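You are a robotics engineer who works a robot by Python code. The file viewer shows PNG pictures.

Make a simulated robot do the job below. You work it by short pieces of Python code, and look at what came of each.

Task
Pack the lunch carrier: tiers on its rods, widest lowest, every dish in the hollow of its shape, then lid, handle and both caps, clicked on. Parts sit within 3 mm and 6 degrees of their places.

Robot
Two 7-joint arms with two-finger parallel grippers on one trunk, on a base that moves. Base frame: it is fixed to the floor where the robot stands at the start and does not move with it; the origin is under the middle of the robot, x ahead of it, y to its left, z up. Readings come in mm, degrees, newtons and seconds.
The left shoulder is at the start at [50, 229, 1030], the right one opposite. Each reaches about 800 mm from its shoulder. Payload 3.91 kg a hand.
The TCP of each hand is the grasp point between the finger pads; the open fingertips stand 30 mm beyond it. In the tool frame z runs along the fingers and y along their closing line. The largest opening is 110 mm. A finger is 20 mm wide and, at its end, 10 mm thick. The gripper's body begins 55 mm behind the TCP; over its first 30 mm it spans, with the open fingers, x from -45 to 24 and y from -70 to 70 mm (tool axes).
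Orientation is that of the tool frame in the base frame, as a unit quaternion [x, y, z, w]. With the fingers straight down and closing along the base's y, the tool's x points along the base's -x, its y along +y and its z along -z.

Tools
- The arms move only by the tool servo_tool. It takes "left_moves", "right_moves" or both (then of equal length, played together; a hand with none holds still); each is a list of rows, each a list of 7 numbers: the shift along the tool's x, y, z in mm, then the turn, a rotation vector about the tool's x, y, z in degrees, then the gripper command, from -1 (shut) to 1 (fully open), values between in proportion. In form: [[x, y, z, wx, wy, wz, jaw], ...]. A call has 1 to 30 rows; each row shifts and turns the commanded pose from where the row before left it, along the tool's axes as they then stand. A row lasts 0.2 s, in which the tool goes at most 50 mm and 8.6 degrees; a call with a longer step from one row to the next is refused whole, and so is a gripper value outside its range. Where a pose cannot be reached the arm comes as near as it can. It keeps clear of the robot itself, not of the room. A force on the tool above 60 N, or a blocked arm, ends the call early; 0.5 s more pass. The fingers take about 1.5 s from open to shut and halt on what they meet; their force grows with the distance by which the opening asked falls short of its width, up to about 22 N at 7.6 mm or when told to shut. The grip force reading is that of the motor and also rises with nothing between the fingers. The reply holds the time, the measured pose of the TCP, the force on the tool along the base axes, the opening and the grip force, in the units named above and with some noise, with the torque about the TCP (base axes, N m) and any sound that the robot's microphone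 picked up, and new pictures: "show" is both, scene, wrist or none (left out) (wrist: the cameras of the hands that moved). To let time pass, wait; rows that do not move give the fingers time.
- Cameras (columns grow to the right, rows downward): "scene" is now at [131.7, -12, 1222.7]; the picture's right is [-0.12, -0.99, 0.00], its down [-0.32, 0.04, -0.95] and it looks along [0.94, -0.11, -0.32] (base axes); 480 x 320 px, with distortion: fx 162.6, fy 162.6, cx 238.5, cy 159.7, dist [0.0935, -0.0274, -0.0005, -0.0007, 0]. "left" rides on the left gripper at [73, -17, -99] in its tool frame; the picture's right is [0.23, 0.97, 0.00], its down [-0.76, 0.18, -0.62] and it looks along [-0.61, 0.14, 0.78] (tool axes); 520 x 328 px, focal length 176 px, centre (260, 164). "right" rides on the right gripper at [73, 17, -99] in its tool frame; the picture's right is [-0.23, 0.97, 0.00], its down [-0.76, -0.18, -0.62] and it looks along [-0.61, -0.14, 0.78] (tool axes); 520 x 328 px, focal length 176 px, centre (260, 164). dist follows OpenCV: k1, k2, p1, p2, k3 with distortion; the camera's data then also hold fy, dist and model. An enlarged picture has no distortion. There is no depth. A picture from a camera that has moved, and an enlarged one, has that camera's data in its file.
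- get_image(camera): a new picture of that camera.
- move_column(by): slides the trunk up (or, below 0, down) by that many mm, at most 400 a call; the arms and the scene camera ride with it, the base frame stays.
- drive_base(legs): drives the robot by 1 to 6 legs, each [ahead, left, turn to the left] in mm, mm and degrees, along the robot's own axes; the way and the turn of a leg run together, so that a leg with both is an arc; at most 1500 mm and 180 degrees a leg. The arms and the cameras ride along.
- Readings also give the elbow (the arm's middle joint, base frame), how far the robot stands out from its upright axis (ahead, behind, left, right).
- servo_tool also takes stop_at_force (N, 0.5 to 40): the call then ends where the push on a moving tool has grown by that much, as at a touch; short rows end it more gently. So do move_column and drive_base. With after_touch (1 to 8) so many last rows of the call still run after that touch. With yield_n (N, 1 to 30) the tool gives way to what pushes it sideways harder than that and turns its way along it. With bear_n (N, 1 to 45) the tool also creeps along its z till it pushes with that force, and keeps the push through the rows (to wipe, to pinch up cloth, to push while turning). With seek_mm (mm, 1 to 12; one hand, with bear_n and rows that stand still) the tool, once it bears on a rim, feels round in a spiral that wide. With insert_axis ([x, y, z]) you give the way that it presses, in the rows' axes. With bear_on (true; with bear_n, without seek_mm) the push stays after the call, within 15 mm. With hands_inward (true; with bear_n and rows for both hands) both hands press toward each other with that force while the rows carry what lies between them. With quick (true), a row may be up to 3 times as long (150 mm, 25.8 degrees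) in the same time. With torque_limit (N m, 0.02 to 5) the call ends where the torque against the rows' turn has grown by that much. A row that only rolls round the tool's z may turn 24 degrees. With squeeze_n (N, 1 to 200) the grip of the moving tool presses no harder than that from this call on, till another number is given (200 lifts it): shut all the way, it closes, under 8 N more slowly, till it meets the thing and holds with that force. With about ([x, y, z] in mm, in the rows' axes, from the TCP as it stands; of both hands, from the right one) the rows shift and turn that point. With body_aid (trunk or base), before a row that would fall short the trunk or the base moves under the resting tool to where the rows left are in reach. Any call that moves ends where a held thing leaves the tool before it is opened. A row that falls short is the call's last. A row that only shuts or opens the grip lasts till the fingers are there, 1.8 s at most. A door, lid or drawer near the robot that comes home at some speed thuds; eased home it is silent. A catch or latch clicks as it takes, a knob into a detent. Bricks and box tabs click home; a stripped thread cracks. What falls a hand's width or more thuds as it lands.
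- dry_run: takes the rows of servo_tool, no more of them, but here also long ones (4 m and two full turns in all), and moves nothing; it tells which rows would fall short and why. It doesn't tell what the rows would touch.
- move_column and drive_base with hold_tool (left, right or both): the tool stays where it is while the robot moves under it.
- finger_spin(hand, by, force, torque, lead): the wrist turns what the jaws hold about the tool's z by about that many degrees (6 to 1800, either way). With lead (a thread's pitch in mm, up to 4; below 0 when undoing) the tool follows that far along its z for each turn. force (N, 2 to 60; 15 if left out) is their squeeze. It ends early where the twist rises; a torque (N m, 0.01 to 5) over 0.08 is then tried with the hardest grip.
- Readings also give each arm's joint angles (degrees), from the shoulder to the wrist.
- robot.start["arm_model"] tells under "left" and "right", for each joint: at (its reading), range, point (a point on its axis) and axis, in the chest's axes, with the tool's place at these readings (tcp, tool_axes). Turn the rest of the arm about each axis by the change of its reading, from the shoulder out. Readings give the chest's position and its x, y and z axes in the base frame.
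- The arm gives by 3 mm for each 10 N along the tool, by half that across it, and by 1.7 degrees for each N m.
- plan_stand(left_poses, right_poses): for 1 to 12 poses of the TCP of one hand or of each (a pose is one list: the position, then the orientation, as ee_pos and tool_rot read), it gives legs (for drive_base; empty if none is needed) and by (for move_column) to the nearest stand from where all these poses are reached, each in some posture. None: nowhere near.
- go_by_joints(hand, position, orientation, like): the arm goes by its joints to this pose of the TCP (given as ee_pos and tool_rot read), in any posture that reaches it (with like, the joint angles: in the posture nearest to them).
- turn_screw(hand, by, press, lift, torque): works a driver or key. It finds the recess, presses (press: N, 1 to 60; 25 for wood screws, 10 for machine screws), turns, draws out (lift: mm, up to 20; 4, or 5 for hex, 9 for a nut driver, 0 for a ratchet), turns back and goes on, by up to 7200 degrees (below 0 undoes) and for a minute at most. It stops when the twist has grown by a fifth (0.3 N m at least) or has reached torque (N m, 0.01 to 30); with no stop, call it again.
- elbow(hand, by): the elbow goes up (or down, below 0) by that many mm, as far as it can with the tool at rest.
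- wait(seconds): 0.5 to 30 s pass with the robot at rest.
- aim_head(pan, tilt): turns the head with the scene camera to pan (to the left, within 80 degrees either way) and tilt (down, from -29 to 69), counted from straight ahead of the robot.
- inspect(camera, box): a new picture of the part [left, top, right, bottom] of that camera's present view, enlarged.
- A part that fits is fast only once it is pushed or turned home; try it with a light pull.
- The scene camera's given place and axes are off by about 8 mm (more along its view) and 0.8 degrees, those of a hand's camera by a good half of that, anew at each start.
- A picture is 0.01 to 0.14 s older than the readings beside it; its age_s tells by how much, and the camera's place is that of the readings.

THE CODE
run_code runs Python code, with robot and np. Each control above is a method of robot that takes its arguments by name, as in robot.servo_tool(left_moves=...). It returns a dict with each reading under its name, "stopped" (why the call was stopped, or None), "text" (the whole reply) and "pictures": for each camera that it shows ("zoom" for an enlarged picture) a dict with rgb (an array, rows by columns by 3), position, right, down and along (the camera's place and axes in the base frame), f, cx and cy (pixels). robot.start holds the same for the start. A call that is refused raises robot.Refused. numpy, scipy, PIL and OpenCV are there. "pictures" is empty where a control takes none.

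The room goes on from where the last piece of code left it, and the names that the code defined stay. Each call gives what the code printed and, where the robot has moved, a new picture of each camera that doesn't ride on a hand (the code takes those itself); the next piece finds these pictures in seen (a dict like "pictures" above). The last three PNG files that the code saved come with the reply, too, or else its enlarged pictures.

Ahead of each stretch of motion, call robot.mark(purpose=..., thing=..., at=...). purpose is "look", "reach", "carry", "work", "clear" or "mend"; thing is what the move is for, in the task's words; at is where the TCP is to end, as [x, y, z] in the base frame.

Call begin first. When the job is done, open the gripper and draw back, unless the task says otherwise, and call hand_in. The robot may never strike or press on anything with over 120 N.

Request:
begin()

```text
The code runs in /workdir/runs/start0.
t: 0.0
left_ee_pos: [359.8, 210.4, 1034.3]
left_tool_rot: [-0.001, 1.0, 0.0, 0.0]
left_ft_force: [-0.8, 0.0, 0.2]
left_moment: [0.01, 0.03, 0.01]
left_grip_width: 110.0
left_gripper_force: 0.1
left_joint angles: [-21.6, 137.8, 44.5, 113.9, 134.9, -83.2, 48.9]
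left_elbow: [151.0, 424.9, 1245.6]
right_ee_pos: [409.5, -81.1, 1114.8]
right_tool_rot: [0.0, 1.0, 0.0, 0.0]
right_ft_force: [-0.3, -0.4, 0.3]
right_moment: [0.0, 0.01, 0.02]
right_grip_width: 110.0
right_gripper_force: 0.0
right_joint angles: [117.6, 22.7, -75.7, 85.4, -64.2, 115.2, -108.1]
right_elbow: [306.6, -330.2, 1170.1]
trunk travel left (down, up): [-250.0, 253.0]
robot x, y, heading: [-2.8, 1.1, -0.1]
stands out: [453.0, 295.0, 499.0, 398.0]
chest position: [-0.3, 0.4, 1029.8]
chest axes: [[1.0, 0.0, 0.0], [0.0, 1.0, 0.0], [0.0, 0.0, 1.0]]
head pan, tilt: [-6.7, 18.7]
at 0 s; pictures: scene
```

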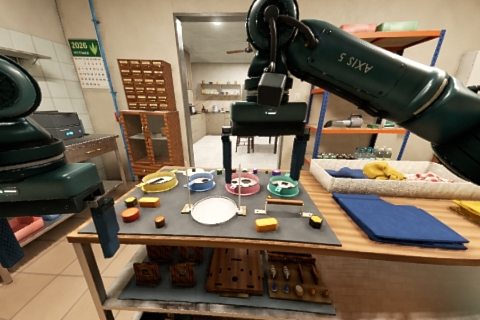

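```python
print(robot.start.keys())
print(robot.start['text'])
print(robot.start['arm_model'])
for k,v in robot.start['pictures'].items():
    print(k,{a:(b if a!='rgb' else b.shape) for a,b in v.items()})
from PIL import Image
def save(p,name):
    Image.fromarray(np.asarray(p['rgb']).astype(np.uint8)).save(name)
r=robot.inspect(camera='scene',box=[110,140,350,260])
print(r['text'])
z=r['pictures']['zoom']; print({a:(b if a!='rgb' else b.shape) for a,b in z.items()})
save(z,'z0.png')
for c in ['left','right']:
    r=robot.get_image(camera=c)
    save(r['pictures'][c],c+'0.png')
    print({a:(b if a!='rgb' else b.shape) for a,b in r['pictures'][c].items()})
```

```text
dict_keys(['stopped', 'text', 't', 'left_ee_pos', 'left_tool_rot', 'left_ft_force', 'left_moment', 'left_grip_width', 'left_gripper_force', 'left_joint angles', 'left_elbow', 'right_ee_pos', 'right_tool_rot', 'right_ft_force', 'right_moment', 'right_grip_width', 'right_gripper_force', 'right_joint angles', 'right_elbow', 'trunk travel left (down, up)', 'robot x, y, heading', 'stands out', 'chest position', 'chest axes', 'head pan, tilt', 'pictures', 'arm_model'])
t: 0.0
left_ee_pos: [359.8, 210.4, 1034.3]
left_tool_rot: [-0.001, 1.0, 0.0, 0.0]
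left_ft_force: [-0.8, 0.0, 0.2]
left_moment: [0.01, 0.03, 0.01]
left_grip_width: 110.0
left_gripper_force: 0.1
left_joint angles: [-21.6, 137.8, 44.5, 113.9, 134.9, -83.2, 48.9]
left_elbow: [151.0, 424.9, 1245.6]
right_ee_pos: [409.5, -81.1, 1114.8]
right_tool_rot: [0.0, 1.0, 0.0, 0.0]
right_ft_force: [-0.3, -0.4, 0.3]
right_moment: [0.0, 0.01, 0.02]
right_grip_width: 110.0
right_gripper_force: 0.0
right_joint angles: [117.6, 22.7, -75.7, 85.4, -64.2, 115.2, -108.1]
right_elbow: [306.6, -330.2, 1170.1]
trunk travel left (down, up): [-250.0, 253.0]
robot x, y, heading: [-2.8, 1.1, -0.1]
stands out: [453.0, 295.0, 499.0, 398.0]
chest position: [-0.3, 0.4, 1029.8]
chest axes: [[1.0, 0.0, 0.0], [0.0, 1.0, 0.0], [0.0, 0.0, 1.0]]
head pan, tilt: [-6.7, 18.7]
{'left': {'at': [-21.6, 137.85, 44.52, 113.9, 134.91, -83.19, 48.91], 'range': [[-66.0, 170.0], [-23.0, 147.0], [-147.0, 147.0], [2.0, 144.0], [-164.0, 164.0], [-115.0, 115.0], [-172.0, 172.0]], 'point': [[50.0, 164.6, 0.0], [50.0, 229.0, 0.0], [75.4, 291.4, 64.1], [151.3, 426.7, 217.2], [225.8, 363.0, 219.8], [359.2, 210.6, 195.4], [359.2, 210.6, 140.4]], 'axis': [[0.0, -1.0, 0.0], [0.9298, 0.0, -0.368], [-0.2729, -0.6711, -0.6893], [0.4758, 0.5286, -0.703], [-0.6539, 0.7471, 0.1193], [-0.7525, -0.6586, -0.0002], [0.0003, -0.0007, 1.0]], 'slides': [False, False, False, False, False, False, False], 'tcp': [359.2, 210.7, 5.4], 'tool_axes': [[-1.0, -0.0017, 0.0003], [-0.0017, 1.0, 0.0007], [-0.0003, 0.0007, -1.0]]}, 'right': {'at': [117.59, 22.67, -75.69, 85.35, -64.17, 115.16, -108.15], 'range': [[-66.0, 170.0], [-23.0, 147.0], [-147.0, 147.0], [2.0, 144.0], [-164.0, 164.0], [-115.0, 115.0], [-172.0, 172.0]], 'point': [[50.0, -164.6, 0.0], [50.0, -229.0, 0.0], [126.1, -264.8, 39.7], [307.9, -330.6, 140.3], [350.9, -257.1, 189.0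], [408.4, -81.7, 275.8], [408.4, -81.7, 220.8]], 'axis': [[0.0, -1.0, 0.0], [0.4631, 0.0, -0.8863], [0.8178, -0.3853, 0.4274], [-0.5332, -0.228, 0.8147], [0.282, 0.86, 0.4253], [-0.9502, 0.3116, 0.0001], [-0.0001, 0.0001, -1.0]], 'slides': [False, False, False, False, False, False, False], 'tcp': [408.4, -81.7, 85.8], 'tool_axes': [[-1.0, 0.0001, 0.0001], [0.0001, 1.0, 0.0001], [-0.0001, 0.0001, -1.0]]}}
scene {'position': array([ 131.7,  -12. , 1222.7]), 'right': array([-0.1162, -0.9932,  0.    ]), 'down': array([-0.3192,  0.0373, -0.947 ]), 'along': array([ 0.9405, -0.11  , -0.3214]), 'f': 162.6, 'cx': 238.5, 'cy': 159.7, 'fy': 162.6, 'dist': array([ 0.0935, -0.0274, -0.0005, -0.0007,  0.    ]), 'model': 'radial', 'age_s': 0.025, 'rgb': (320, 480, 3)}
right {'position': array([ 333.8,  -65.1, 1214.5]), 'right': array([ 2.266e-01,  9.740e-01, -8.000e-04]), 'down': array([ 0.7625, -0.1769,  0.6223]), 'along': array([ 0.606 , -0.1417, -0.7827]), 'f': 175.7, 'cx': 260.0, 'cy': 164.0, 'age_s': 0.044, 'rgb': (328, 520, 3)}
left {'position': array([ 287.4,  193.8, 1133.7]), 'right': array([-0.2284,  0.9736,  0.0028]), 'down': array([0.7618, 0.1769, 0.6232]), 'along': array([ 0.6062,  0.1445, -0.782 ]), 'f': 175.7, 'cx': 260.0, 'cy': 164.0, 'age_s': 0.047, 'rgb': (328, 520, 3)}
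2.08 times; it has an f, cx and cy of its own
{'position': array([ 131.7,  -12. , 1222.7]), 'right': array([-0.1162, -0.9932,  0.    ]), 'down': array([-0.3192,  0.0373, -0.947 ]), 'along': array([ 0.9405, -0.11  , -0.3214]), 'f': 338.7, 'cx': 255.5, 'cy': 78.9, 'age_s': 0.025, 'rgb': (320, 480, 3)}
{'position': array([ 287.4,  193.8, 1133.7]), 'right': array([-0.2284,  0.9736,  0.0028]), 'down': array([0.7618, 0.1769, 0.6232]), 'along': array([ 0.6062,  0.1445, -0.782 ]), 'f': 175.7, 'cx': 260.0, 'cy': 164.0, 'age_s': 0.047, 'rgb': (328, 520, 3)}
{'position': array([ 333.8,  -65.1, 1214.5]), 'right': array([ 2.266e-01,  9.740e-01, -8.000e-04]), 'down': array([ 0.7625, -0.1769,  0.6223]), 'along': array([ 0.606 , -0.1417, -0.7827]), 'f': 175.7, 'cx': 260.0, 'cy': 164.0, 'age_s': 0.044, 'rgb': (328, 520, 3)}
at 0 s; pictures: z0.png, left0.png, right0.png
```

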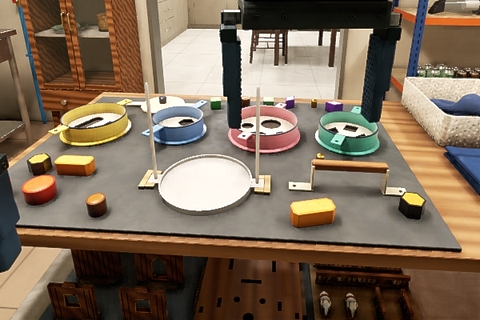

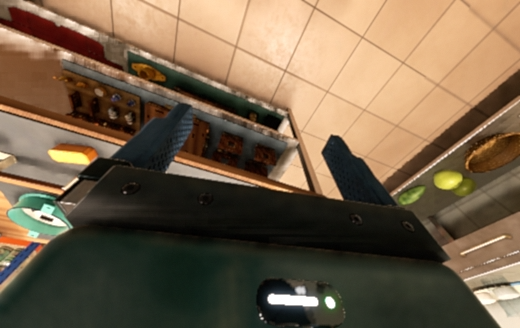

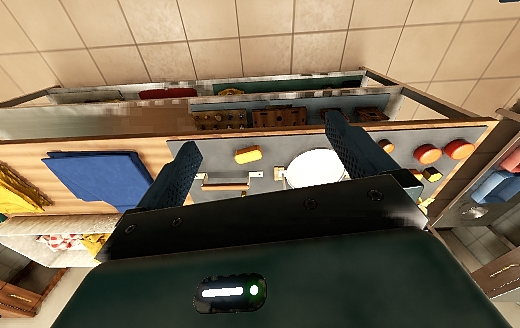

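```python
import cv2, time
def zoom(cam,box):
    r=robot.inspect(camera=cam,box=box); return r['pictures']['zoom']
def up(p,s=2):
    return cv2.resize(np.asarray(p['rgb']).astype(np.uint8),None,fx=s,fy=s,interpolation=cv2.INTER_CUBIC)
Z={}
def grid(ims,n):
    rows=[np.hstack(ims[i:i+n]) for i in range(0,len(ims),n)]
    return np.vstack(rows)
boxes=[[112,160,192,213],[175,160,255,213],[235,160,315,213],[112,190,192,243],[175,185,255,238],[245,190,325,243]]
ims=[]
for i,b in enumerate(boxes):
    Z[i]=zoom('scene',b); ims.append(up(Z[i],1.5))
Image.fromarray(np.hstack([ims[0],ims[3]])).save('a.png')
Image.fromarray(np.hstack([ims[1],ims[4]])).save('b.png')
Image.fromarray(np.hstack([ims[2],ims[5]])).save('c.png')
```

```text
at 0 s; pictures: a.png, b.png, c.png
```

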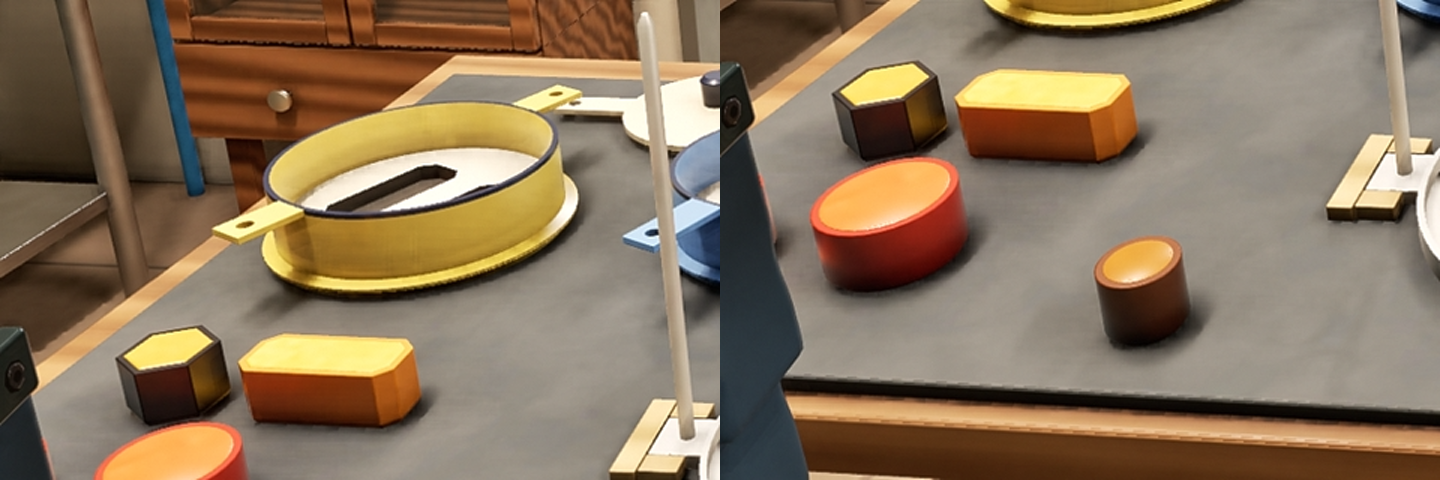

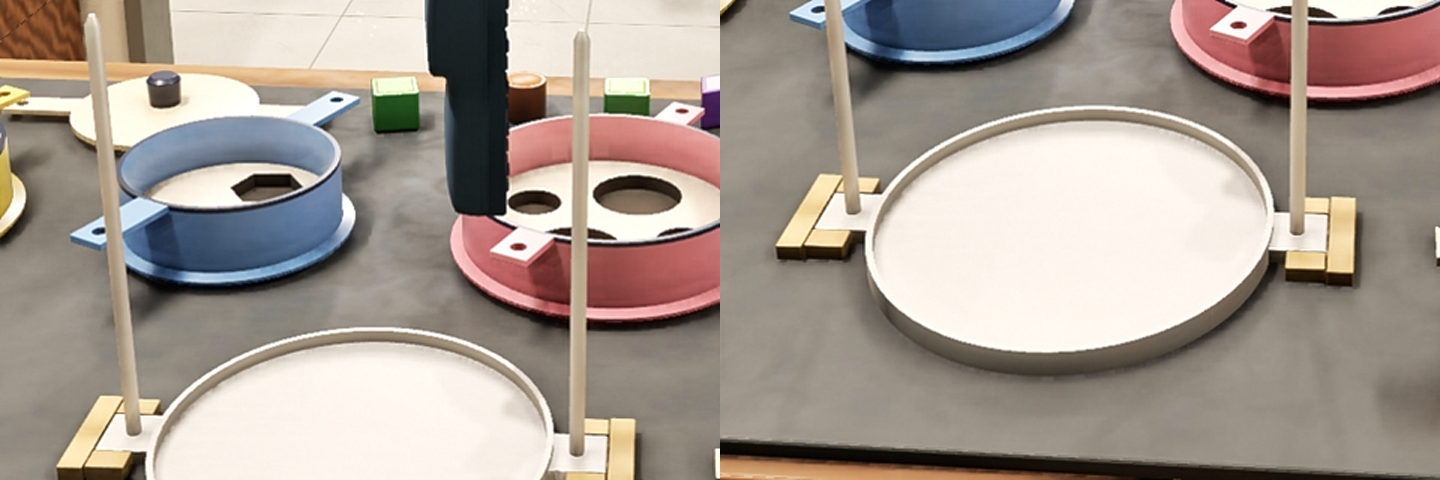

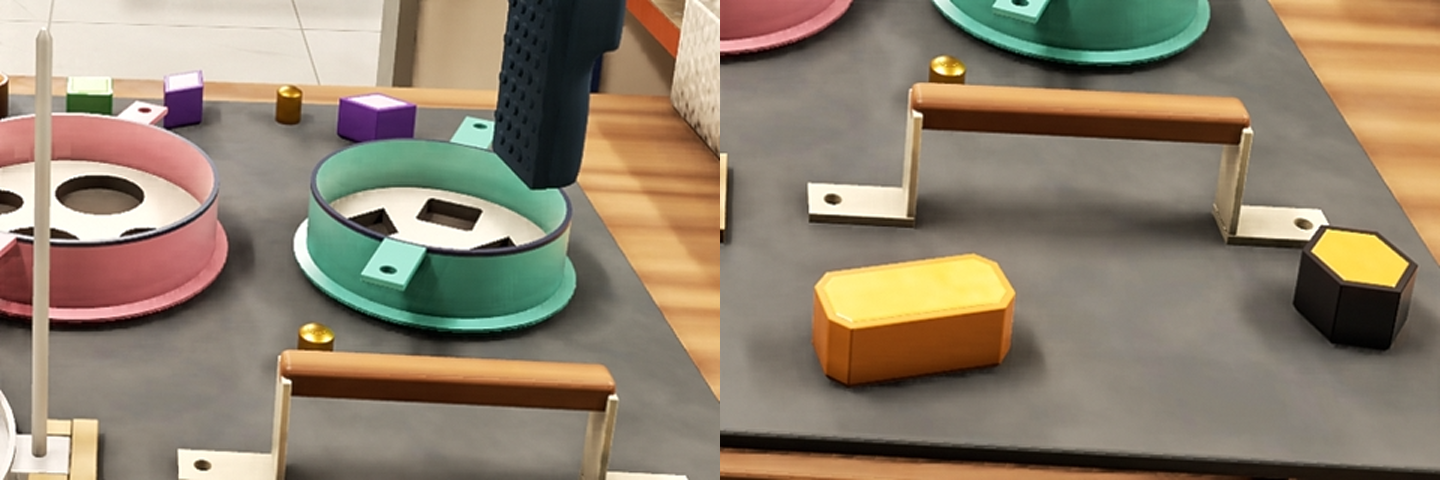

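```python
R0={}
bs=[[190,135,277,190],[265,135,352,190],[405,125,492,180],[370,130,457,185]]
ims=[]
for i,b in enumerate(bs):
    R0[i]=zoom('right',b); ims.append(up(R0[i],1.5))
Image.fromarray(np.hstack(ims[:2])).save('a.png')
Image.fromarray(np.hstack(ims[2:])).save('b.png')
for i in Z: print(i,Z[i]['f'],Z[i]['cx'],Z[i]['cy'],Z[i]['position'],Z[i]['along'])
for i in R0: print(i,R0[i]['f'],R0[i]['cx'],R0[i]['cy'],R0[i]['position'],R0[i]['along'],R0[i]['rgb'].shape)
```

```text
0 998.3 752.1 -2.0 [ 131.7  -12.  1222.7] [ 0.9405 -0.11   -0.3214]
1 986.8 379.7 -1.1 [ 131.7  -12.  1222.7] [ 0.9405 -0.11   -0.3214]
2 990.8 21.4 -2.0 [ 131.7  -12.  1222.7] [ 0.9405 -0.11   -0.3214]
3 999.8 750.6 -178.7 [ 131.7  -12.  1222.7] [ 0.9405 -0.11   -0.3214]
4 988.8 380.1 -149.3 [ 131.7  -12.  1222.7] [ 0.9405 -0.11   -0.3214]
5 999.8 -39.6 -182.0 [ 131.7  -12.  1222.7] [ 0.9405 -0.11   -0.3214]
0 1047.6 418.0 172.9 [ 333.8  -65.1 1214.5] [ 0.606  -0.1417 -0.7827] (328, 520, 3)
1 1047.6 -29.2 172.9 [ 333.8  -65.1 1214.5] [ 0.606  -0.1417 -0.7827] (328, 520, 3)
2 1047.6 -864.1 232.6 [ 333.8  -65.1 1214.5] [ 0.606  -0.1417 -0.7827] (328, 520, 3)
3 1047.6 -655.4 202.8 [ 333.8  -65.1 1214.5] [ 0.606  -0.1417 -0.7827] (328, 520, 3)
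at 0 s; pictures: a.png, b.png
```

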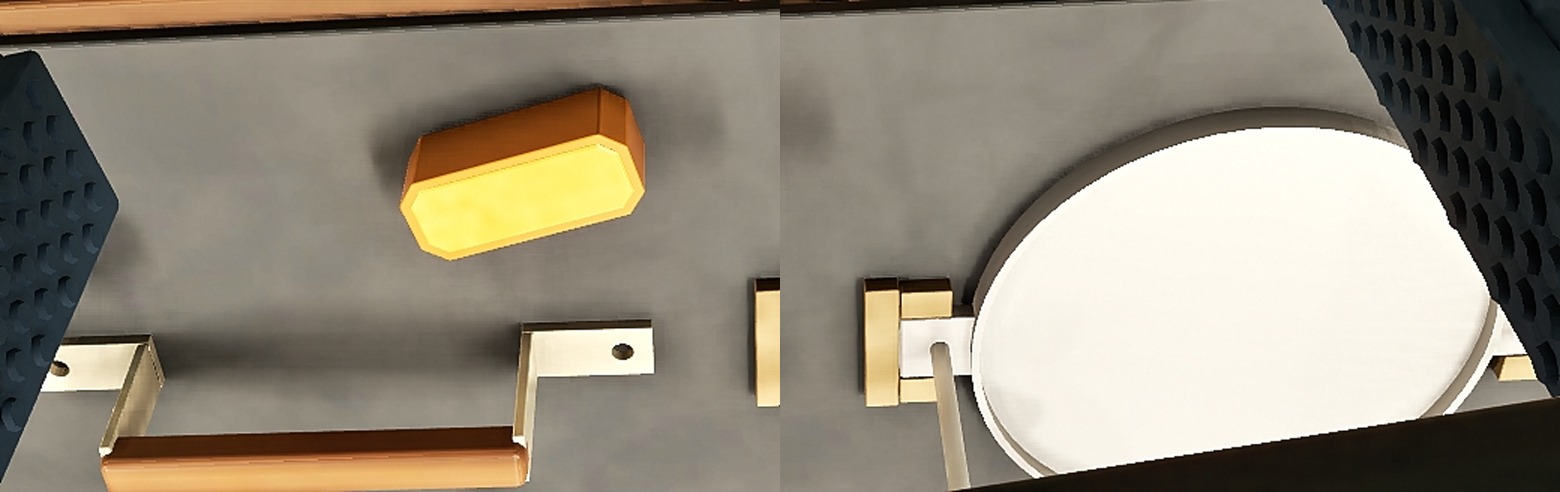

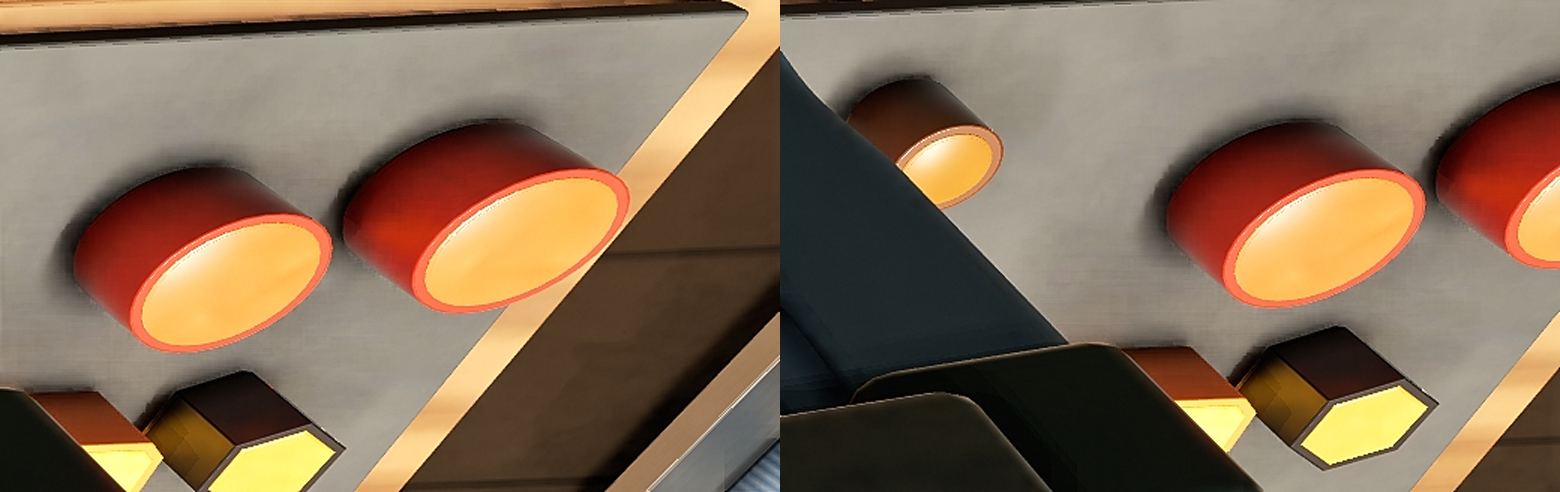

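```python
from scipy.spatial.transform import Rotation as Rot
np.set_printoptions(precision=1,suppress=True,linewidth=150)
def ray(p,u,v,s=1):
    u=(u+0.5)/s-0.5; v=(v+0.5)/s-0.5
    d=p['right']*(u-p['cx'])/p['f']+p['down']*(v-p['cy'])/p['f']+p['along']
    return np.array(p['position'],float),d/np.linalg.norm(d)
def tri(rays):
    A=np.zeros((3,3));b=np.zeros(3)
    for o,d in rays:
        M=np.eye(3)-np.outer(d,d);A+=M;b+=M@o
    x=np.linalg.solve(A,b)
    return x,np.array([np.linalg.norm(np.cross(x-o,d)) for o,d in rays])
def onz(p,u,v,z,s=1):
    o,d=ray(p,u,v,s); return o+d*(z-o[2])/d[2]
print('handle hole L',tri([ray(Z[5],832-720,198,1.5),ray(R0[0],622,351,1.5)]))
print('handle hole R',tri([ray(Z[5],1303-720,223,1.5),ray(R0[0],59,368,1.5)]))
print('rod R foot',tri([ray(Z[4],1297-720,230,1.5),ray(R0[1],939-780,350,1.5)]))
print('red top',tri([ray(Z[3],885-720,194,1.5),ray(R0[2],231,282,1.5)]))
print('hex top',tri([ray(Z[3],885-720,84,1.5),ray(R0[3],1364-780,423,1.5)]))
print('oblong top',tri([ray(Z[5],914-720,288,1.5),ray(R0[0],523,197,1.5)]))
```

```text
handle hole L (array([ 686.9, -151.8,  808. ]), array([2.2, 2.2]))
handle hole R (array([ 663.3, -360.3,  792.2]), array([5.4, 5.4]))
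rod R foot (array([700.5, -80.4, 810.5]), array([1.2, 1.2]))
red top (array([717. , 329.2, 827.5]), array([4.4, 4.4]))
hex top (array([803.6, 368.1, 829.9]), array([4.9, 4.9]))
oblong top (array([ 602.3, -163.7,  826.7]), array([3., 3.]))
at 0 s; pictures: none, as the robot has not moved
```

```python
zt=800
pts={'mat front (mid)':(4,1080-720,458,zt),'mat front L':(3,790-720,378,zt),'mat front R':(5,1430-720,462,zt),'mat back L':(0,455,75,zt),'mat back R':(2,540,110,zt),
'rodL':(4,853-720,208,zt+8),'rodR':(4,1297-720,230,zt+8),
'yellow':(0,412,155,zt+48),'yellow h1':(0,245,226,zt+48),'yellow h2':(0,555,95,zt+48),
'blue h1':(1,95,232,zt+48),'blue h2':(1,338,99,zt+48),
'pink h1':(1,518,246,zt+48),'pink h2':(1,681,111,zt+48),
'green h1':(2,387,268,zt+48),'green h2':(2,479,126,zt+48),
'lid knob':(1,163,105,zt+4),'cube1':(1,395,82,zt+28),'cube2':(1,627,82,zt+28),'brown2':(1,527,80,zt+28),'purple1':(2,183,76,zt+28),'purple2':(2,377,102,zt+28),'cap far':(2,289,90,zt+25),'cap near':(2,316,333,zt+25),
'hexL':(3,885-720,84,zt+28),'oblL':(3,1044-720,88,zt+28),'red1':(3,885-720,194,zt+28),'brown1':(3,1139-720,260,zt+28),'oblR':(5,914-720,288,zt+28),'hexR':(5,1358-720,256,zt+28),
'handleL':(5,832-720,198,zt+4),'handleR':(5,1303-720,223,zt+4)}
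for k,(i,u,v,z) in pts.items(): print(k,onz(Z[i],u,v,z,1.5))
for nm,i,u,v,f in [('L',1,94,22,(4,853-720,208)),('R',1,582,30,(4,1297-720,230))]:
    P=onz(Z[f[0]],f[1],f[2],808,1.5); o,d=ray(Z[i],u,v,1.5); t=np.linalg.norm((P-o)[:2])/np.linalg.norm(d[:2]); print('rod top',o+t*d)
print(onz(R0[2],521,240,828,1.5), onz(R0[2],745,12,800,1.5))
```

```text
mat front (mid) [584.4  14.8 800. ]
mat front L [644.6 339.  800. ]
mat front R [ 521.7 -335.5  800. ]
mat back L [1245.2  374.2  800. ]
mat back R [1074.  -491.9  800. ]
rodL [744.2 122.6 808. ]
rodR [703.3 -81.9 808. ]
yellow [988.  316.4 848. ]
yellow h1 [903.7 375.2 848. ]
yellow h2 [1074.4  254.7  848. ]
blue h1 [870.  158.7 848. ]
blue h2 [1042.2   34.7  848. ]
pink h1 [827.9 -65.9 848. ]
pink h2 [ 996.3 -185.2  848. ]
green h1 [ 780.  -270.1  848. ]
green h2 [ 947.1 -388.4  848. ]
lid knob [1152.4  166.1  804. ]
cube1 [1117.8   -2.1  828. ]
cube2 [1098.6 -166.1  828. ]
brown2 [1110.6  -95.7  828. ]
purple1 [1100.2 -233.7  828. ]
purple2 [1037.8 -355.4  828. ]
cap far [1072.9 -303.8  825. ]
cap near [ 760.3 -228.3  825. ]
hexL [814.4 376.7 828. ]
oblL [801.7 298.9 828. ]
red1 [721.9 334.4 828. ]
brown1 [664.  211.9 828. ]
oblR [ 600.  -166.1  828. ]
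hexR [ 597.9 -348.4  828. ]
handleL [ 691.4 -155.2  804. ]
handleR [ 649.9 -357.1  804. ]
rod top [ 744.8  120.2 1010.7]
rod top [ 703.1  -83.9 1013.5]
[714.8 400.8 828. ] [666.7 459.7 800. ]
at 0 s; pictures: none, as the robot has not moved
```

```python
qd=[0,1,0,0]
for P in [[1117,-2,815],[724,20,815],[724,20,1060],[1152,166,815]]:
    for kw in ['left_poses','right_poses']:
        r=robot.plan_stand(**{kw:[P+qd]}); print(P,kw,r['text'])
robot.mark(purpose='look',thing='table and floor ahead',at=[360,210,1034])
r=robot.aim_head(pan=-7,tilt=55); print(r['text'])
Image.fromarray(up(r['pictures']['scene'],2.5)).save('a.png')
```

```text
[1117, -2, 815] left_poses legs: None
by: None
[1117, -2, 815] right_poses legs: [[1125.0, 750.0, 0.0]]
by: 0.0
[724, 20, 815] left_poses legs: [[225.0, -75.0, 0.0]]
by: 0.0
[724, 20, 815] right_poses legs: [[225.0, 75.0, 0.0]]
by: 0.0
[724, 20, 1060] left_poses legs: [[225.0, -75.0, 0.0]]
by: 100.0
[724, 20, 1060] right_poses legs: [[225.0, 150.0, 0.0]]
by: 100.0
[1152, 166, 815] left_poses legs: [[1125.0, 750.0, 0.0], [0.0, 0.0, -90.0]]
by: 0.0
[1152, 166, 815] right_poses legs: [[900.0, 825.0, 0.0]]
by: 0.0
t: 1.4
left_ee_pos: [359.8, 210.4, 1034.3]
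left_tool_rot: [-0.001, 1.0, 0.0, 0.0]
left_ft_force: [0.0, 0.4, 0.7]
left_moment: [0.03, -0.01, 0.0]
left_grip_width: 110.0
left_gripper_force: 0.0
left_joint angles: [-21.6, 137.8, 44.5, 113.9, 134.9, -83.2, 48.9]
left_elbow: [151.0, 424.9, 1245.6]
right_ee_pos: [409.5, -81.1, 1114.8]
right_tool_rot: [0.0, 1.0, 0.0, 0.0]
right_ft_force: [-0.4, -0.2, 0.1]
right_moment: [0.01, -0.02, -0.01]
right_grip_width: 110.0
right_gripper_force: 0.1
right_joint angles: [117.6, 22.7, -75.7, 85.4, -64.2, 115.2, -108.1]
right_elbow: [306.6, -330.2, 1170.1]
trunk travel left (down, up): [-250.0, 253.0]
robot x, y, heading: [-2.8, 1.1, -0.1]
stands out: [453.0, 295.0, 499.0, 398.0]
chest position: [-0.3, 0.4, 1029.8]
chest axes: [[1.0, 0.0, 0.0], [0.0, 1.0, 0.0], [0.0, 0.0, 1.0]]
head pan, tilt: [-7.1, 55.1]
at 1 s; pictures: scene, a.png
```

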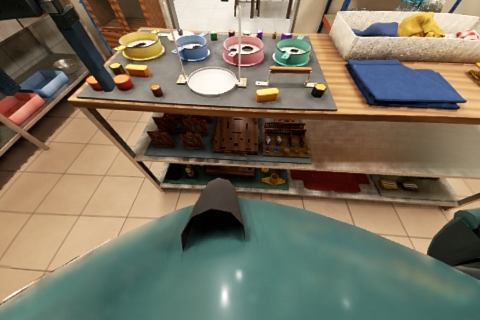

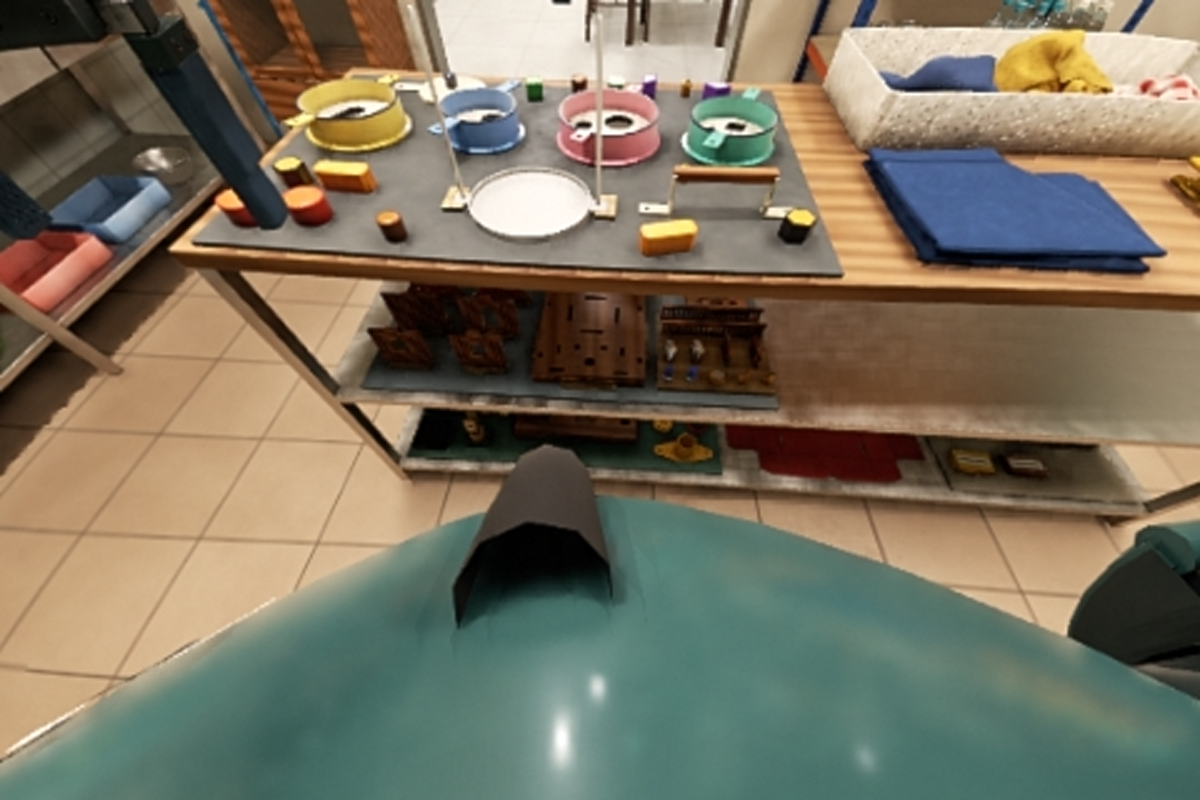

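```python
S1=r['pictures']['scene']
def Rtool(yaw=0,lean=0,lean_dir=0):
    # fingers down, yaw about base z; lean: fingers tip toward lean_dir (deg)
    R=Rot.from_euler('z',yaw,degrees=True)*Rot.from_quat([0,1,0,0])
    a=np.radians(lean_dir); ax=np.array([np.sin(a),-np.cos(a),0])
    return Rot.from_rotvec(ax*np.radians(lean))*R
t0=time.time()
for nm,P in [('cube1',[1117,-2,815]),('purple1',[1100,-234,815]),('purple2',[1038,-355,815]),('pink',[912,-125,830]),('pinknear',[840,-110,830])]:
  for lean in [0,20,35,50]:
    for kw in ['left_poses','right_poses']:
        q=Rtool(-11,lean,-11).as_quat()
        r=robot.plan_stand(**{kw:[P+list(q)]}); print(nm,lean,kw,r['legs'],r['by'])
print(time.time()-t0)
```

```text
cube1 0 left_poses None None
cube1 0 right_poses [[1125.0, 750.0, 0.0]] 0.0
cube1 20 left_poses [[300.0, 150.0, 0.0], [0.0, 0.0, -90.0]] 0.0
cube1 20 right_poses [[300.0, 150.0, 0.0], [0.0, 0.0, 60.0]] 0.0
cube1 35 left_poses [[300.0, 150.0, 0.0], [0.0, 0.0, -90.0]] 0.0
cube1 35 right_poses [[300.0, 150.0, 0.0], [0.0, 0.0, 60.0]] 0.0
cube1 50 left_poses [[300.0, 150.0, 0.0], [0.0, 0.0, -60.0]] -100.0
cube1 50 right_poses [[300.0, 150.0, 0.0], [0.0, 0.0, 60.0]] 0.0
purple1 0 left_poses None None
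purple1 0 right_poses None None
purple1 20 left_poses None None
purple1 20 right_poses None None
purple1 35 left_poses [[225.0, -225.0, 0.0], [0.0, 0.0, -60.0]] 0.0
purple1 35 right_poses [[225.0, -150.0, 0.0], [0.0, 0.0, 60.0]] 0.0
purple1 50 left_poses [[225.0, -225.0, 0.0], [0.0, 0.0, -60.0]] -100.0
purple1 50 right_poses [[225.0, -75.0, 0.0], [0.0, 0.0, 60.0]] -100.0
purple2 0 left_poses None None
purple2 0 right_poses None None
purple2 20 left_poses [[225.0, -225.0, 0.0], [0.0, 0.0, -90.0]] 0.0
purple2 20 right_poses [[225.0, -225.0, 0.0], [0.0, 0.0, 60.0]] 0.0
purple2 35 left_poses [[225.0, -225.0, 0.0], [0.0, 0.0, -90.0]] 0.0
purple2 35 right_poses [[225.0, -225.0, 0.0], [0.0, 0.0, 60.0]] 0.0
purple2 50 left_poses [[225.0, -225.0, 0.0], [0.0, 0.0, -60.0]] 0.0
purple2 50 right_poses [[225.0, -75.0, 0.0], [0.0, 0.0, 60.0]] 0.0
pink 0 left_poses [[225.0, -75.0, 0.0], [0.0, 0.0, -60.0]] 0.0
pink 0 right_poses [[300.0, 150.0, 0.0], [0.0, 0.0, 30.0]] 0.0
pink 20 left_poses [[225.0, -150.0, 0.0], [0.0, 0.0, -30.0]] 0.0
pink 20 right_poses [[225.0, 0.0, 0.0], [0.0, 0.0, 30.0]] 0.0
pink 35 left_poses [[225.0, -225.0, 0.0], [0.0, 0.0, -15.0]] 0.0
pink 35 right_poses [[225.0, 0.0, 0.0], [0.0, 0.0, 15.0]] 0.0
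pink 50 left_poses [[225.0, -150.0, 0.0], [0.0, 0.0, -15.0]] 0.0
pink 50 right_poses [[225.0, 0.0, 0.0], [0.0, 0.0, 15.0]] 0.0
pinknear 0 left_poses [[225.0, -150.0, 0.0], [0.0, 0.0, -30.0]] 0.0
pinknear 0 right_poses [[300.0, 150.0, 0.0]] 0.0
pinknear 20 left_poses [[225.0, -150.0, 0.0], [0.0, 0.0, -15.0]] 0.0
pinknear 20 right_poses [[225.0, 0.0, 0.0], [0.0, 0.0, 15.0]] 0.0
pinknear 35 left_poses [[225.0, -150.0, 0.0]] 0.0
pinknear 35 right_poses [[225.0, 0.0, 0.0]] 0.0
pinknear 50 left_poses [[225.0, -75.0, 0.0]] 0.0
pinknear 50 right_poses [[225.0, 0.0, 0.0]] 0.0
20.35846209526062
at 1 s; pictures: scene
```

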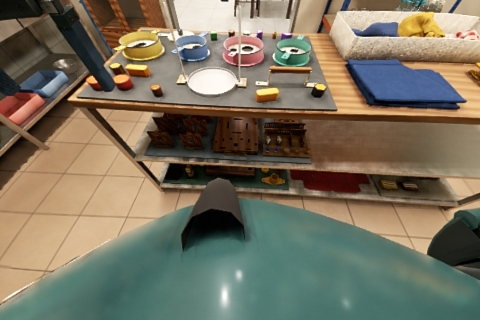

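```python
lib=r'''
import numpy as np, cv2, time, pickle
from PIL import Image
from scipy.spatial.transform import Rotation as Rot, Slerp
from scipy.optimize import least_squares
from scipy.ndimage import map_coordinates, gaussian_filter
if 'CAL' not in globals(): CAL={c:np.zeros(6) for c in ['scene','left','right']}
if 'V' not in globals(): V={}
def orth(R):
    U,_,Vt=np.linalg.svd(R); return U@Vt
def pose(v,cal=None):
    c=CAL[v['cam']] if cal is None else cal
    R=v['R']@Rot.from_rotvec(np.radians(c[3:6])).as_matrix(); p=v['pos']+v['R']@c[:3]
    if 'adj' in v and cal is None:
        a=v['adj']; p=p+a[:3]; R=Rot.from_rotvec(np.radians(a[3:])).as_matrix()@R
    return p,R
def proj(v,P,pr=None):
    p,R=pose(v) if pr is None else pr
    Q=(np.atleast_2d(P)-p)@R
    return np.c_[v['f']*Q[:,0]/Q[:,2]+v['cx'],v['f']*Q[:,1]/Q[:,2]+v['cy']]
def vray(v,u,w):
    p,R=pose(v); d=R@np.array([(u-v['cx'])/v['f'],(w-v['cy'])/v['f'],1.]); return p,d/np.linalg.norm(d)
def vz(v,u,w,z):
    o,d=vray(v,u,w); return o+d*(z-o[2])/d[2]
def mosaic(cam,box=None,pts=None,mag=6,name=None,pad=6):
    r0=robot.get_image(camera=cam); p0=r0['pictures'][cam]
    H,W=p0['rgb'].shape[:2]
    v=dict(cam=cam,pos=np.array(p0['position'],float),R=orth(np.c_[p0['right'],p0['down'],p0['along']]),raw=np.asarray(p0['rgb']).astype(np.uint8),state={k:ST[k] for k in ST if k not in('pictures','text')})
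    if pts is not None:
        p,R=pose(v); Q=(np.atleast_2d(pts)-p)@R; Q[:,2]=np.maximum(Q[:,2],1)
        xy=Q[:,:2]/Q[:,2:]
        if 'dist' in p0:
            r2=np.minimum((xy**2).sum(1,keepdims=True),3); d=p0['dist']; xy=xy*(1+d[0]*r2+d[1]*r2**2)
        uv=xy*p0['f']+[p0['cx'],p0['cy']]
        box=np.r_[uv.min(0)-pad,uv.max(0)+pad]
    if box is None: box=[0,0,W,H]
    box=[max(0,box[0]),max(0,box[1]),min(W,box[2]),min(H,box[3])]
    tw,th=W/mag,H/mag; ov=0.86 if cam=='scene' else 0.96
    nx=max(1,int(np.ceil((box[2]-box[0]-tw)/(tw*ov)))+1); ny=max(1,int(np.ceil((box[3]-box[1]-th)/(th*ov)))+1)
    xs=np.linspace(box[0],box[2]-tw,nx) if nx>1 else [np.clip((box[0]+box[2]-tw)/2,0,W-tw)]
    ys=np.linspace(box[1],box[3]-th,ny) if ny>1 else [np.clip((box[1]+box[3]-th)/2,0,H-th)]
    T=[]
    for y in ys:
        for x in xs:
            T.append(robot.inspect(camera=cam,box=[float(x),float(y),float(min(W,x+tw)),float(min(H,y+th))])['pictures']['zoom'])
    f=p0['f']*mag
    lo=np.min([[-t['cx']/t['f'],-t['cy']/t['f']] for t in T],0); hi=np.max([[(t['rgb'].shape[1]-1-t['cx'])/t['f'],(t['rgb'].shape[0]-1-t['cy'])/t['f']] for t in T],0)
    cx,cy=-lo*f; w,h=np.ceil((hi-lo)*f).astype(int)+1
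    acc=np.zeros((h,w,3),np.float32); ws=np.zeros((h,w),np.float32)
    for t in T:
        s=f/t['f']; M=np.array([[s,0,cx-s*t['cx']],[0,s,cy-s*t['cy']]]); hh,ww=t['rgb'].shape[:2]
        wt=np.outer(np.minimum(np.arange(hh)+1,hh-np.arange(hh)),np.minimum(np.arange(ww)+1,ww-np.arange(ww))).astype(np.float32)
        a=cv2.warpAffine(np.asarray(t['rgb']).astype(np.float32),M,(int(w),int(h)),flags=cv2.INTER_CUBIC,borderMode=cv2.BORDER_REPLICATE); b=cv2.warpAffine(wt,M,(int(w),int(h)))
        acc+=a*b[...,None]; ws+=b
    v.update(img=np.clip(acc/np.maximum(ws,1e-6)[...,None],0,255).astype(np.uint8),f=f,cx=cx,cy=cy,n=len(T))
    if name: V[name]=v; v['name']=name
    return v
def put(im,name='a.png'): Image.fromarray(im).save(name)
'''
open('lib1.py','w').write(lib); exec(lib)
ST=dict(robot.start)
t0=time.time()
v=mosaic('scene',box=[70,15,345,120],name='s0'); print(v['n'],v['img'].shape,time.time()-t0,v['pos'])
put(v['img'])
t0=time.time()
v=mosaic('right',box=[190,125,500,200],name='r0'); print(v['n'],v['img'].shape,time.time()-t0)
put(v['img'],'b.png')
print(robot.dry_run(right_moves=[[0,0,50,0,0,0,1]]))
```

```text
12 (611, 1581, 3) 9.841837882995605 [ 106.7   -9.6 1163.3]
8 (451, 1861, 3) 6.175062894821167
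{'stopped': None, 'text': 'every row is in reach', 'every row is in reach': '', 'pictures': {}}
at 1 s; pictures: scene, a.png, b.png
```

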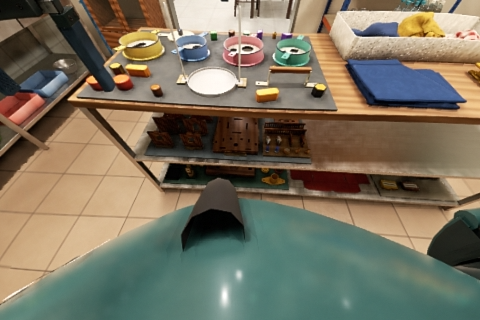

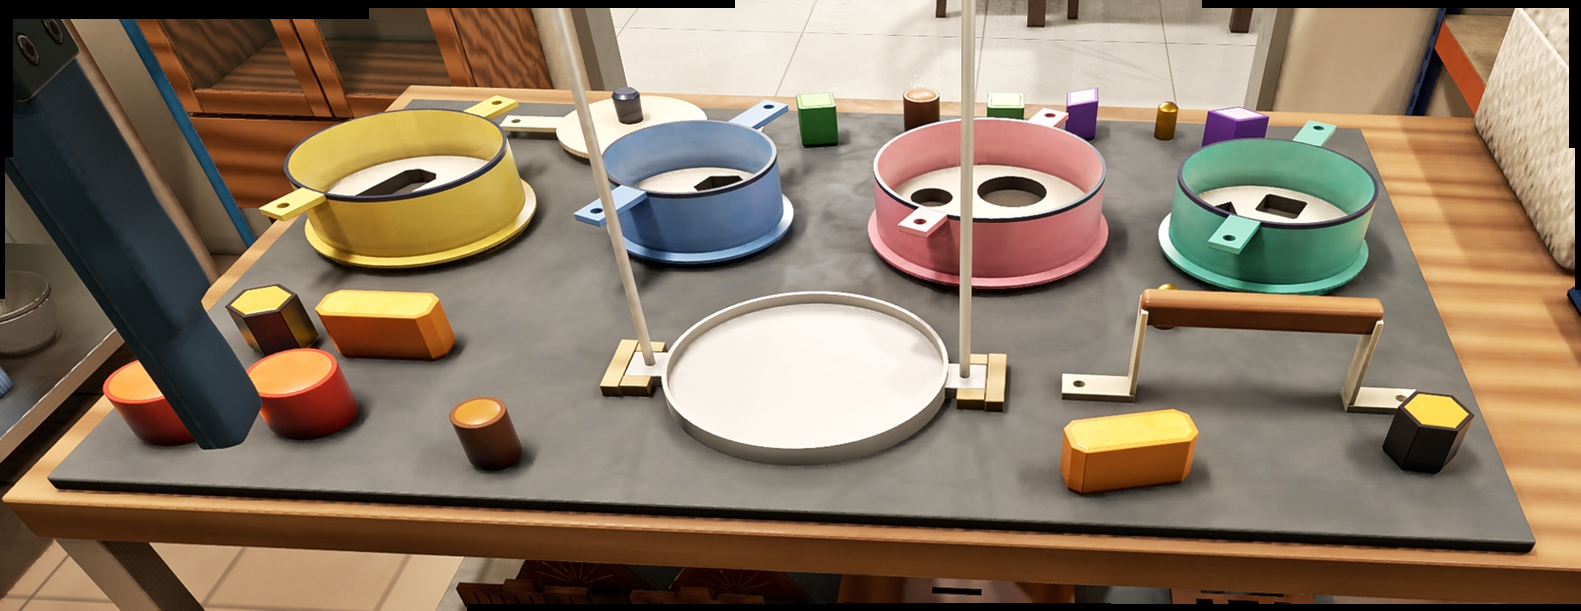

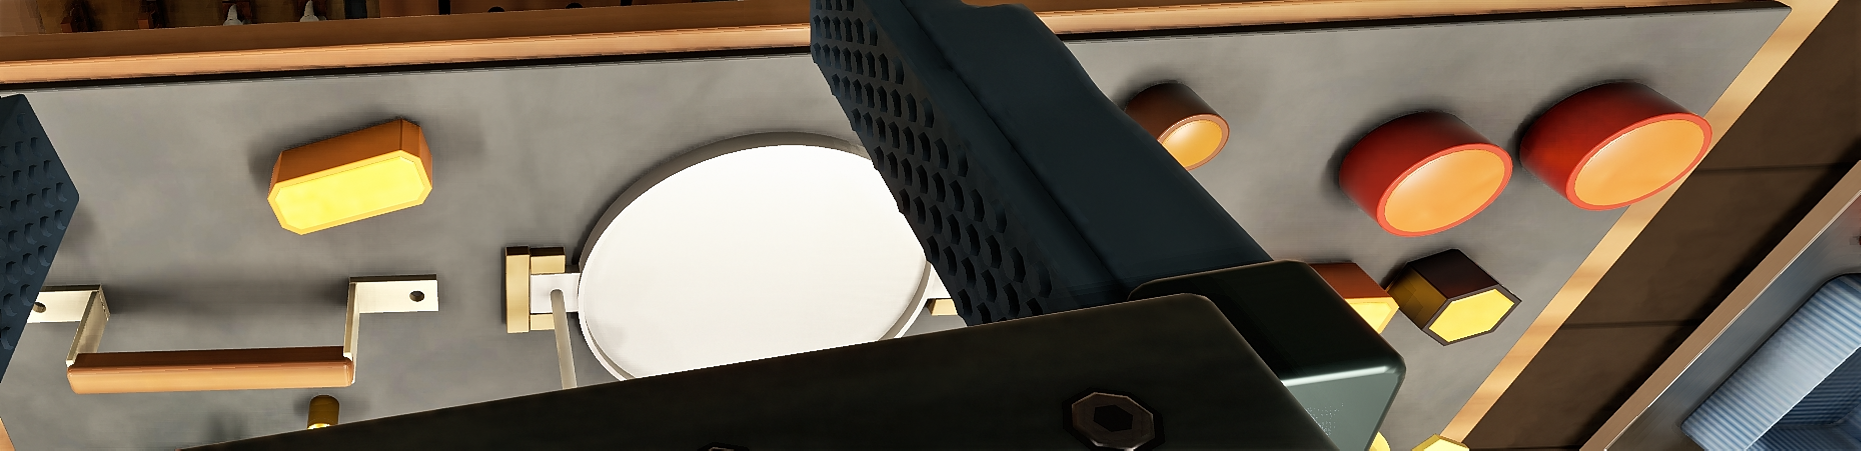

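```python
mosaic('left',box=[0,130,110,245],name='l0')
def upd(r):
    ST.update({k:v for k,v in r.items() if k not in('pictures',)}); return r
def brief(r,h=None):
    for k in ['stopped','t','robot x, y, heading','chest position','stands out']+[f'{a}_{b}' for a in (['left','right'] if h is None else [h]) for b in ['ee_pos','tool_rot','ft_force','moment','grip_width','gripper_force','joint angles','elbow']]:
        if k in r: print(k,':',r[k] if not isinstance(r[k],np.ndarray) else list(np.round(r[k],3).tolist()),end=' | ')
    known=set(robot.start.keys())
    ex={k:v for k,v in r.items() if k not in known}
    print(); 
    if ex: print('extra',ex)
robot.mark(purpose='reach',thing='yellow tier',at=[677,243,1154])
r=upd(robot.move_column(by=120)); brief(r)
th=np.radians(-11.3); d=np.array([283+2.8,108-1.1])
leg=Rot.from_euler('z',-th/2).as_matrix()[:2,:2]@d*(th/2)/np.sin(th/2)
print(leg)
r=upd(robot.drive_base(legs=[[float(leg[0]),float(leg[1]),-11.3]])); brief(r)
```

```text
stopped : None | t : 3.5 | robot x, y, heading : [-2.8, 1.1, -0.1] | chest position : [1.6, 0.4, 1149.7] | stands out : [454.0, 295.0, 499.0, 398.0] | left_ee_pos : [359.3, 211.3, 1154.2] | left_tool_rot : [-0.001, 1.0, 0.001, -0.001] | left_ft_force : [0.7, -0.1, -0.5] | left_moment : [-0.01, 0.01, 0.02] | left_grip_width : 110.0 | left_gripper_force : 0.1 | left_joint angles : [-21.6, 137.9, 44.5, 113.9, 134.9, -83.2, 48.9] | left_elbow : [150.7, 426.7, 1366.9] | right_ee_pos : [407.7, -81.2, 1234.8] | right_tool_rot : [0.0, 1.0, 0.0, 0.0] | right_ft_force : [0.6, -0.3, -0.1] | right_moment : [0.0, -0.01, -0.01] | right_grip_width : 110.0 | right_gripper_force : 0.2 | right_joint angles : [117.6, 22.7, -75.7, 85.4, -64.2, 115.1, -108.1] | right_elbow : [308.9, -331.7, 1292.0] | 
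[274.3 134.7]
stopped : None | t : 5.8 | robot x, y, heading : [282.0, 107.9, -11.2] | chest position : [283.3, 105.1, 1149.2] | stands out : [454.0, 295.0, 499.0, 398.0] | left_ee_pos : [674.9, 243.5, 1154.3] | left_tool_rot : [0.095, 0.995, 0.0, 0.0] | left_ft_force : [-0.1, 0.6, 0.0] | left_moment : [-0.01, -0.02, -0.03] | left_grip_width : 110.0 | left_gripper_force : 0.1 | left_joint angles : [-21.5, 137.9, 44.5, 113.9, 135.0, -83.2, 48.9] | left_elbow : [511.1, 494.9, 1362.6] | right_ee_pos : [668.1, -53.0, 1236.1] | right_tool_rot : [0.096, 0.995, 0.0, 0.0] | right_ft_force : [-0.3, -1.0, 0.1] | right_moment : [0.02, -0.01, 0.0] | right_grip_width : 110.0 | right_gripper_force : 0.1 | right_joint angles : [117.7, 22.6, -75.6, 85.2, -64.1, 115.2, -108.2] | right_elbow : [522.3, -276.4, 1290.9] |
at 6 s; pictures: scene, 094_zoom.png, 095_zoom.png, 096_zoom.png
```

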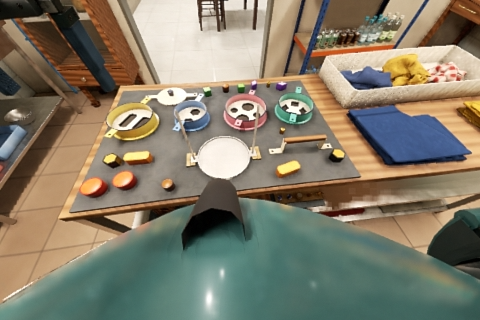

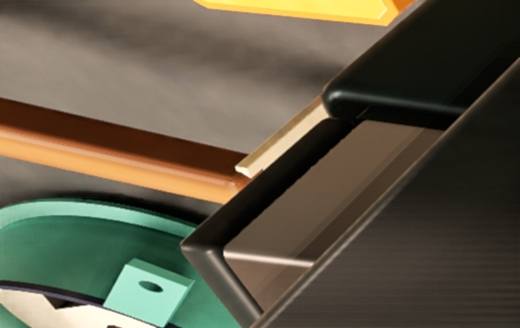

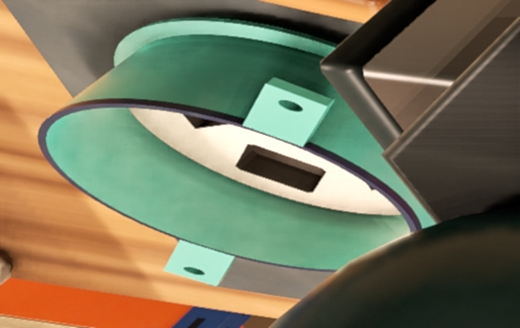

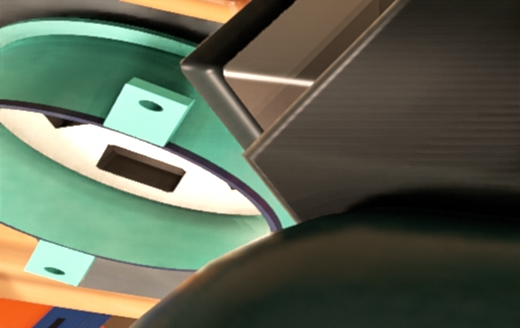

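```python
v=mosaic('scene',box=[70,75,355,205],name='s1'); print(v['n'],v['img'].shape,v['pos'])
put(v['img'])
ims=[]
for c in ['left','right']:
    p=robot.get_image(camera=c)['pictures'][c]; ims.append(up(p,1.5)); print(p['position'])
put(np.hstack(ims),'b.png')
```

```text
12 (771, 1649, 3) [ 385.8   75.8 1282.6]
[ 601.   240.  1253.3]
[ 598.7  -22.1 1334.1]
at 6 s; pictures: a.png, b.png
```

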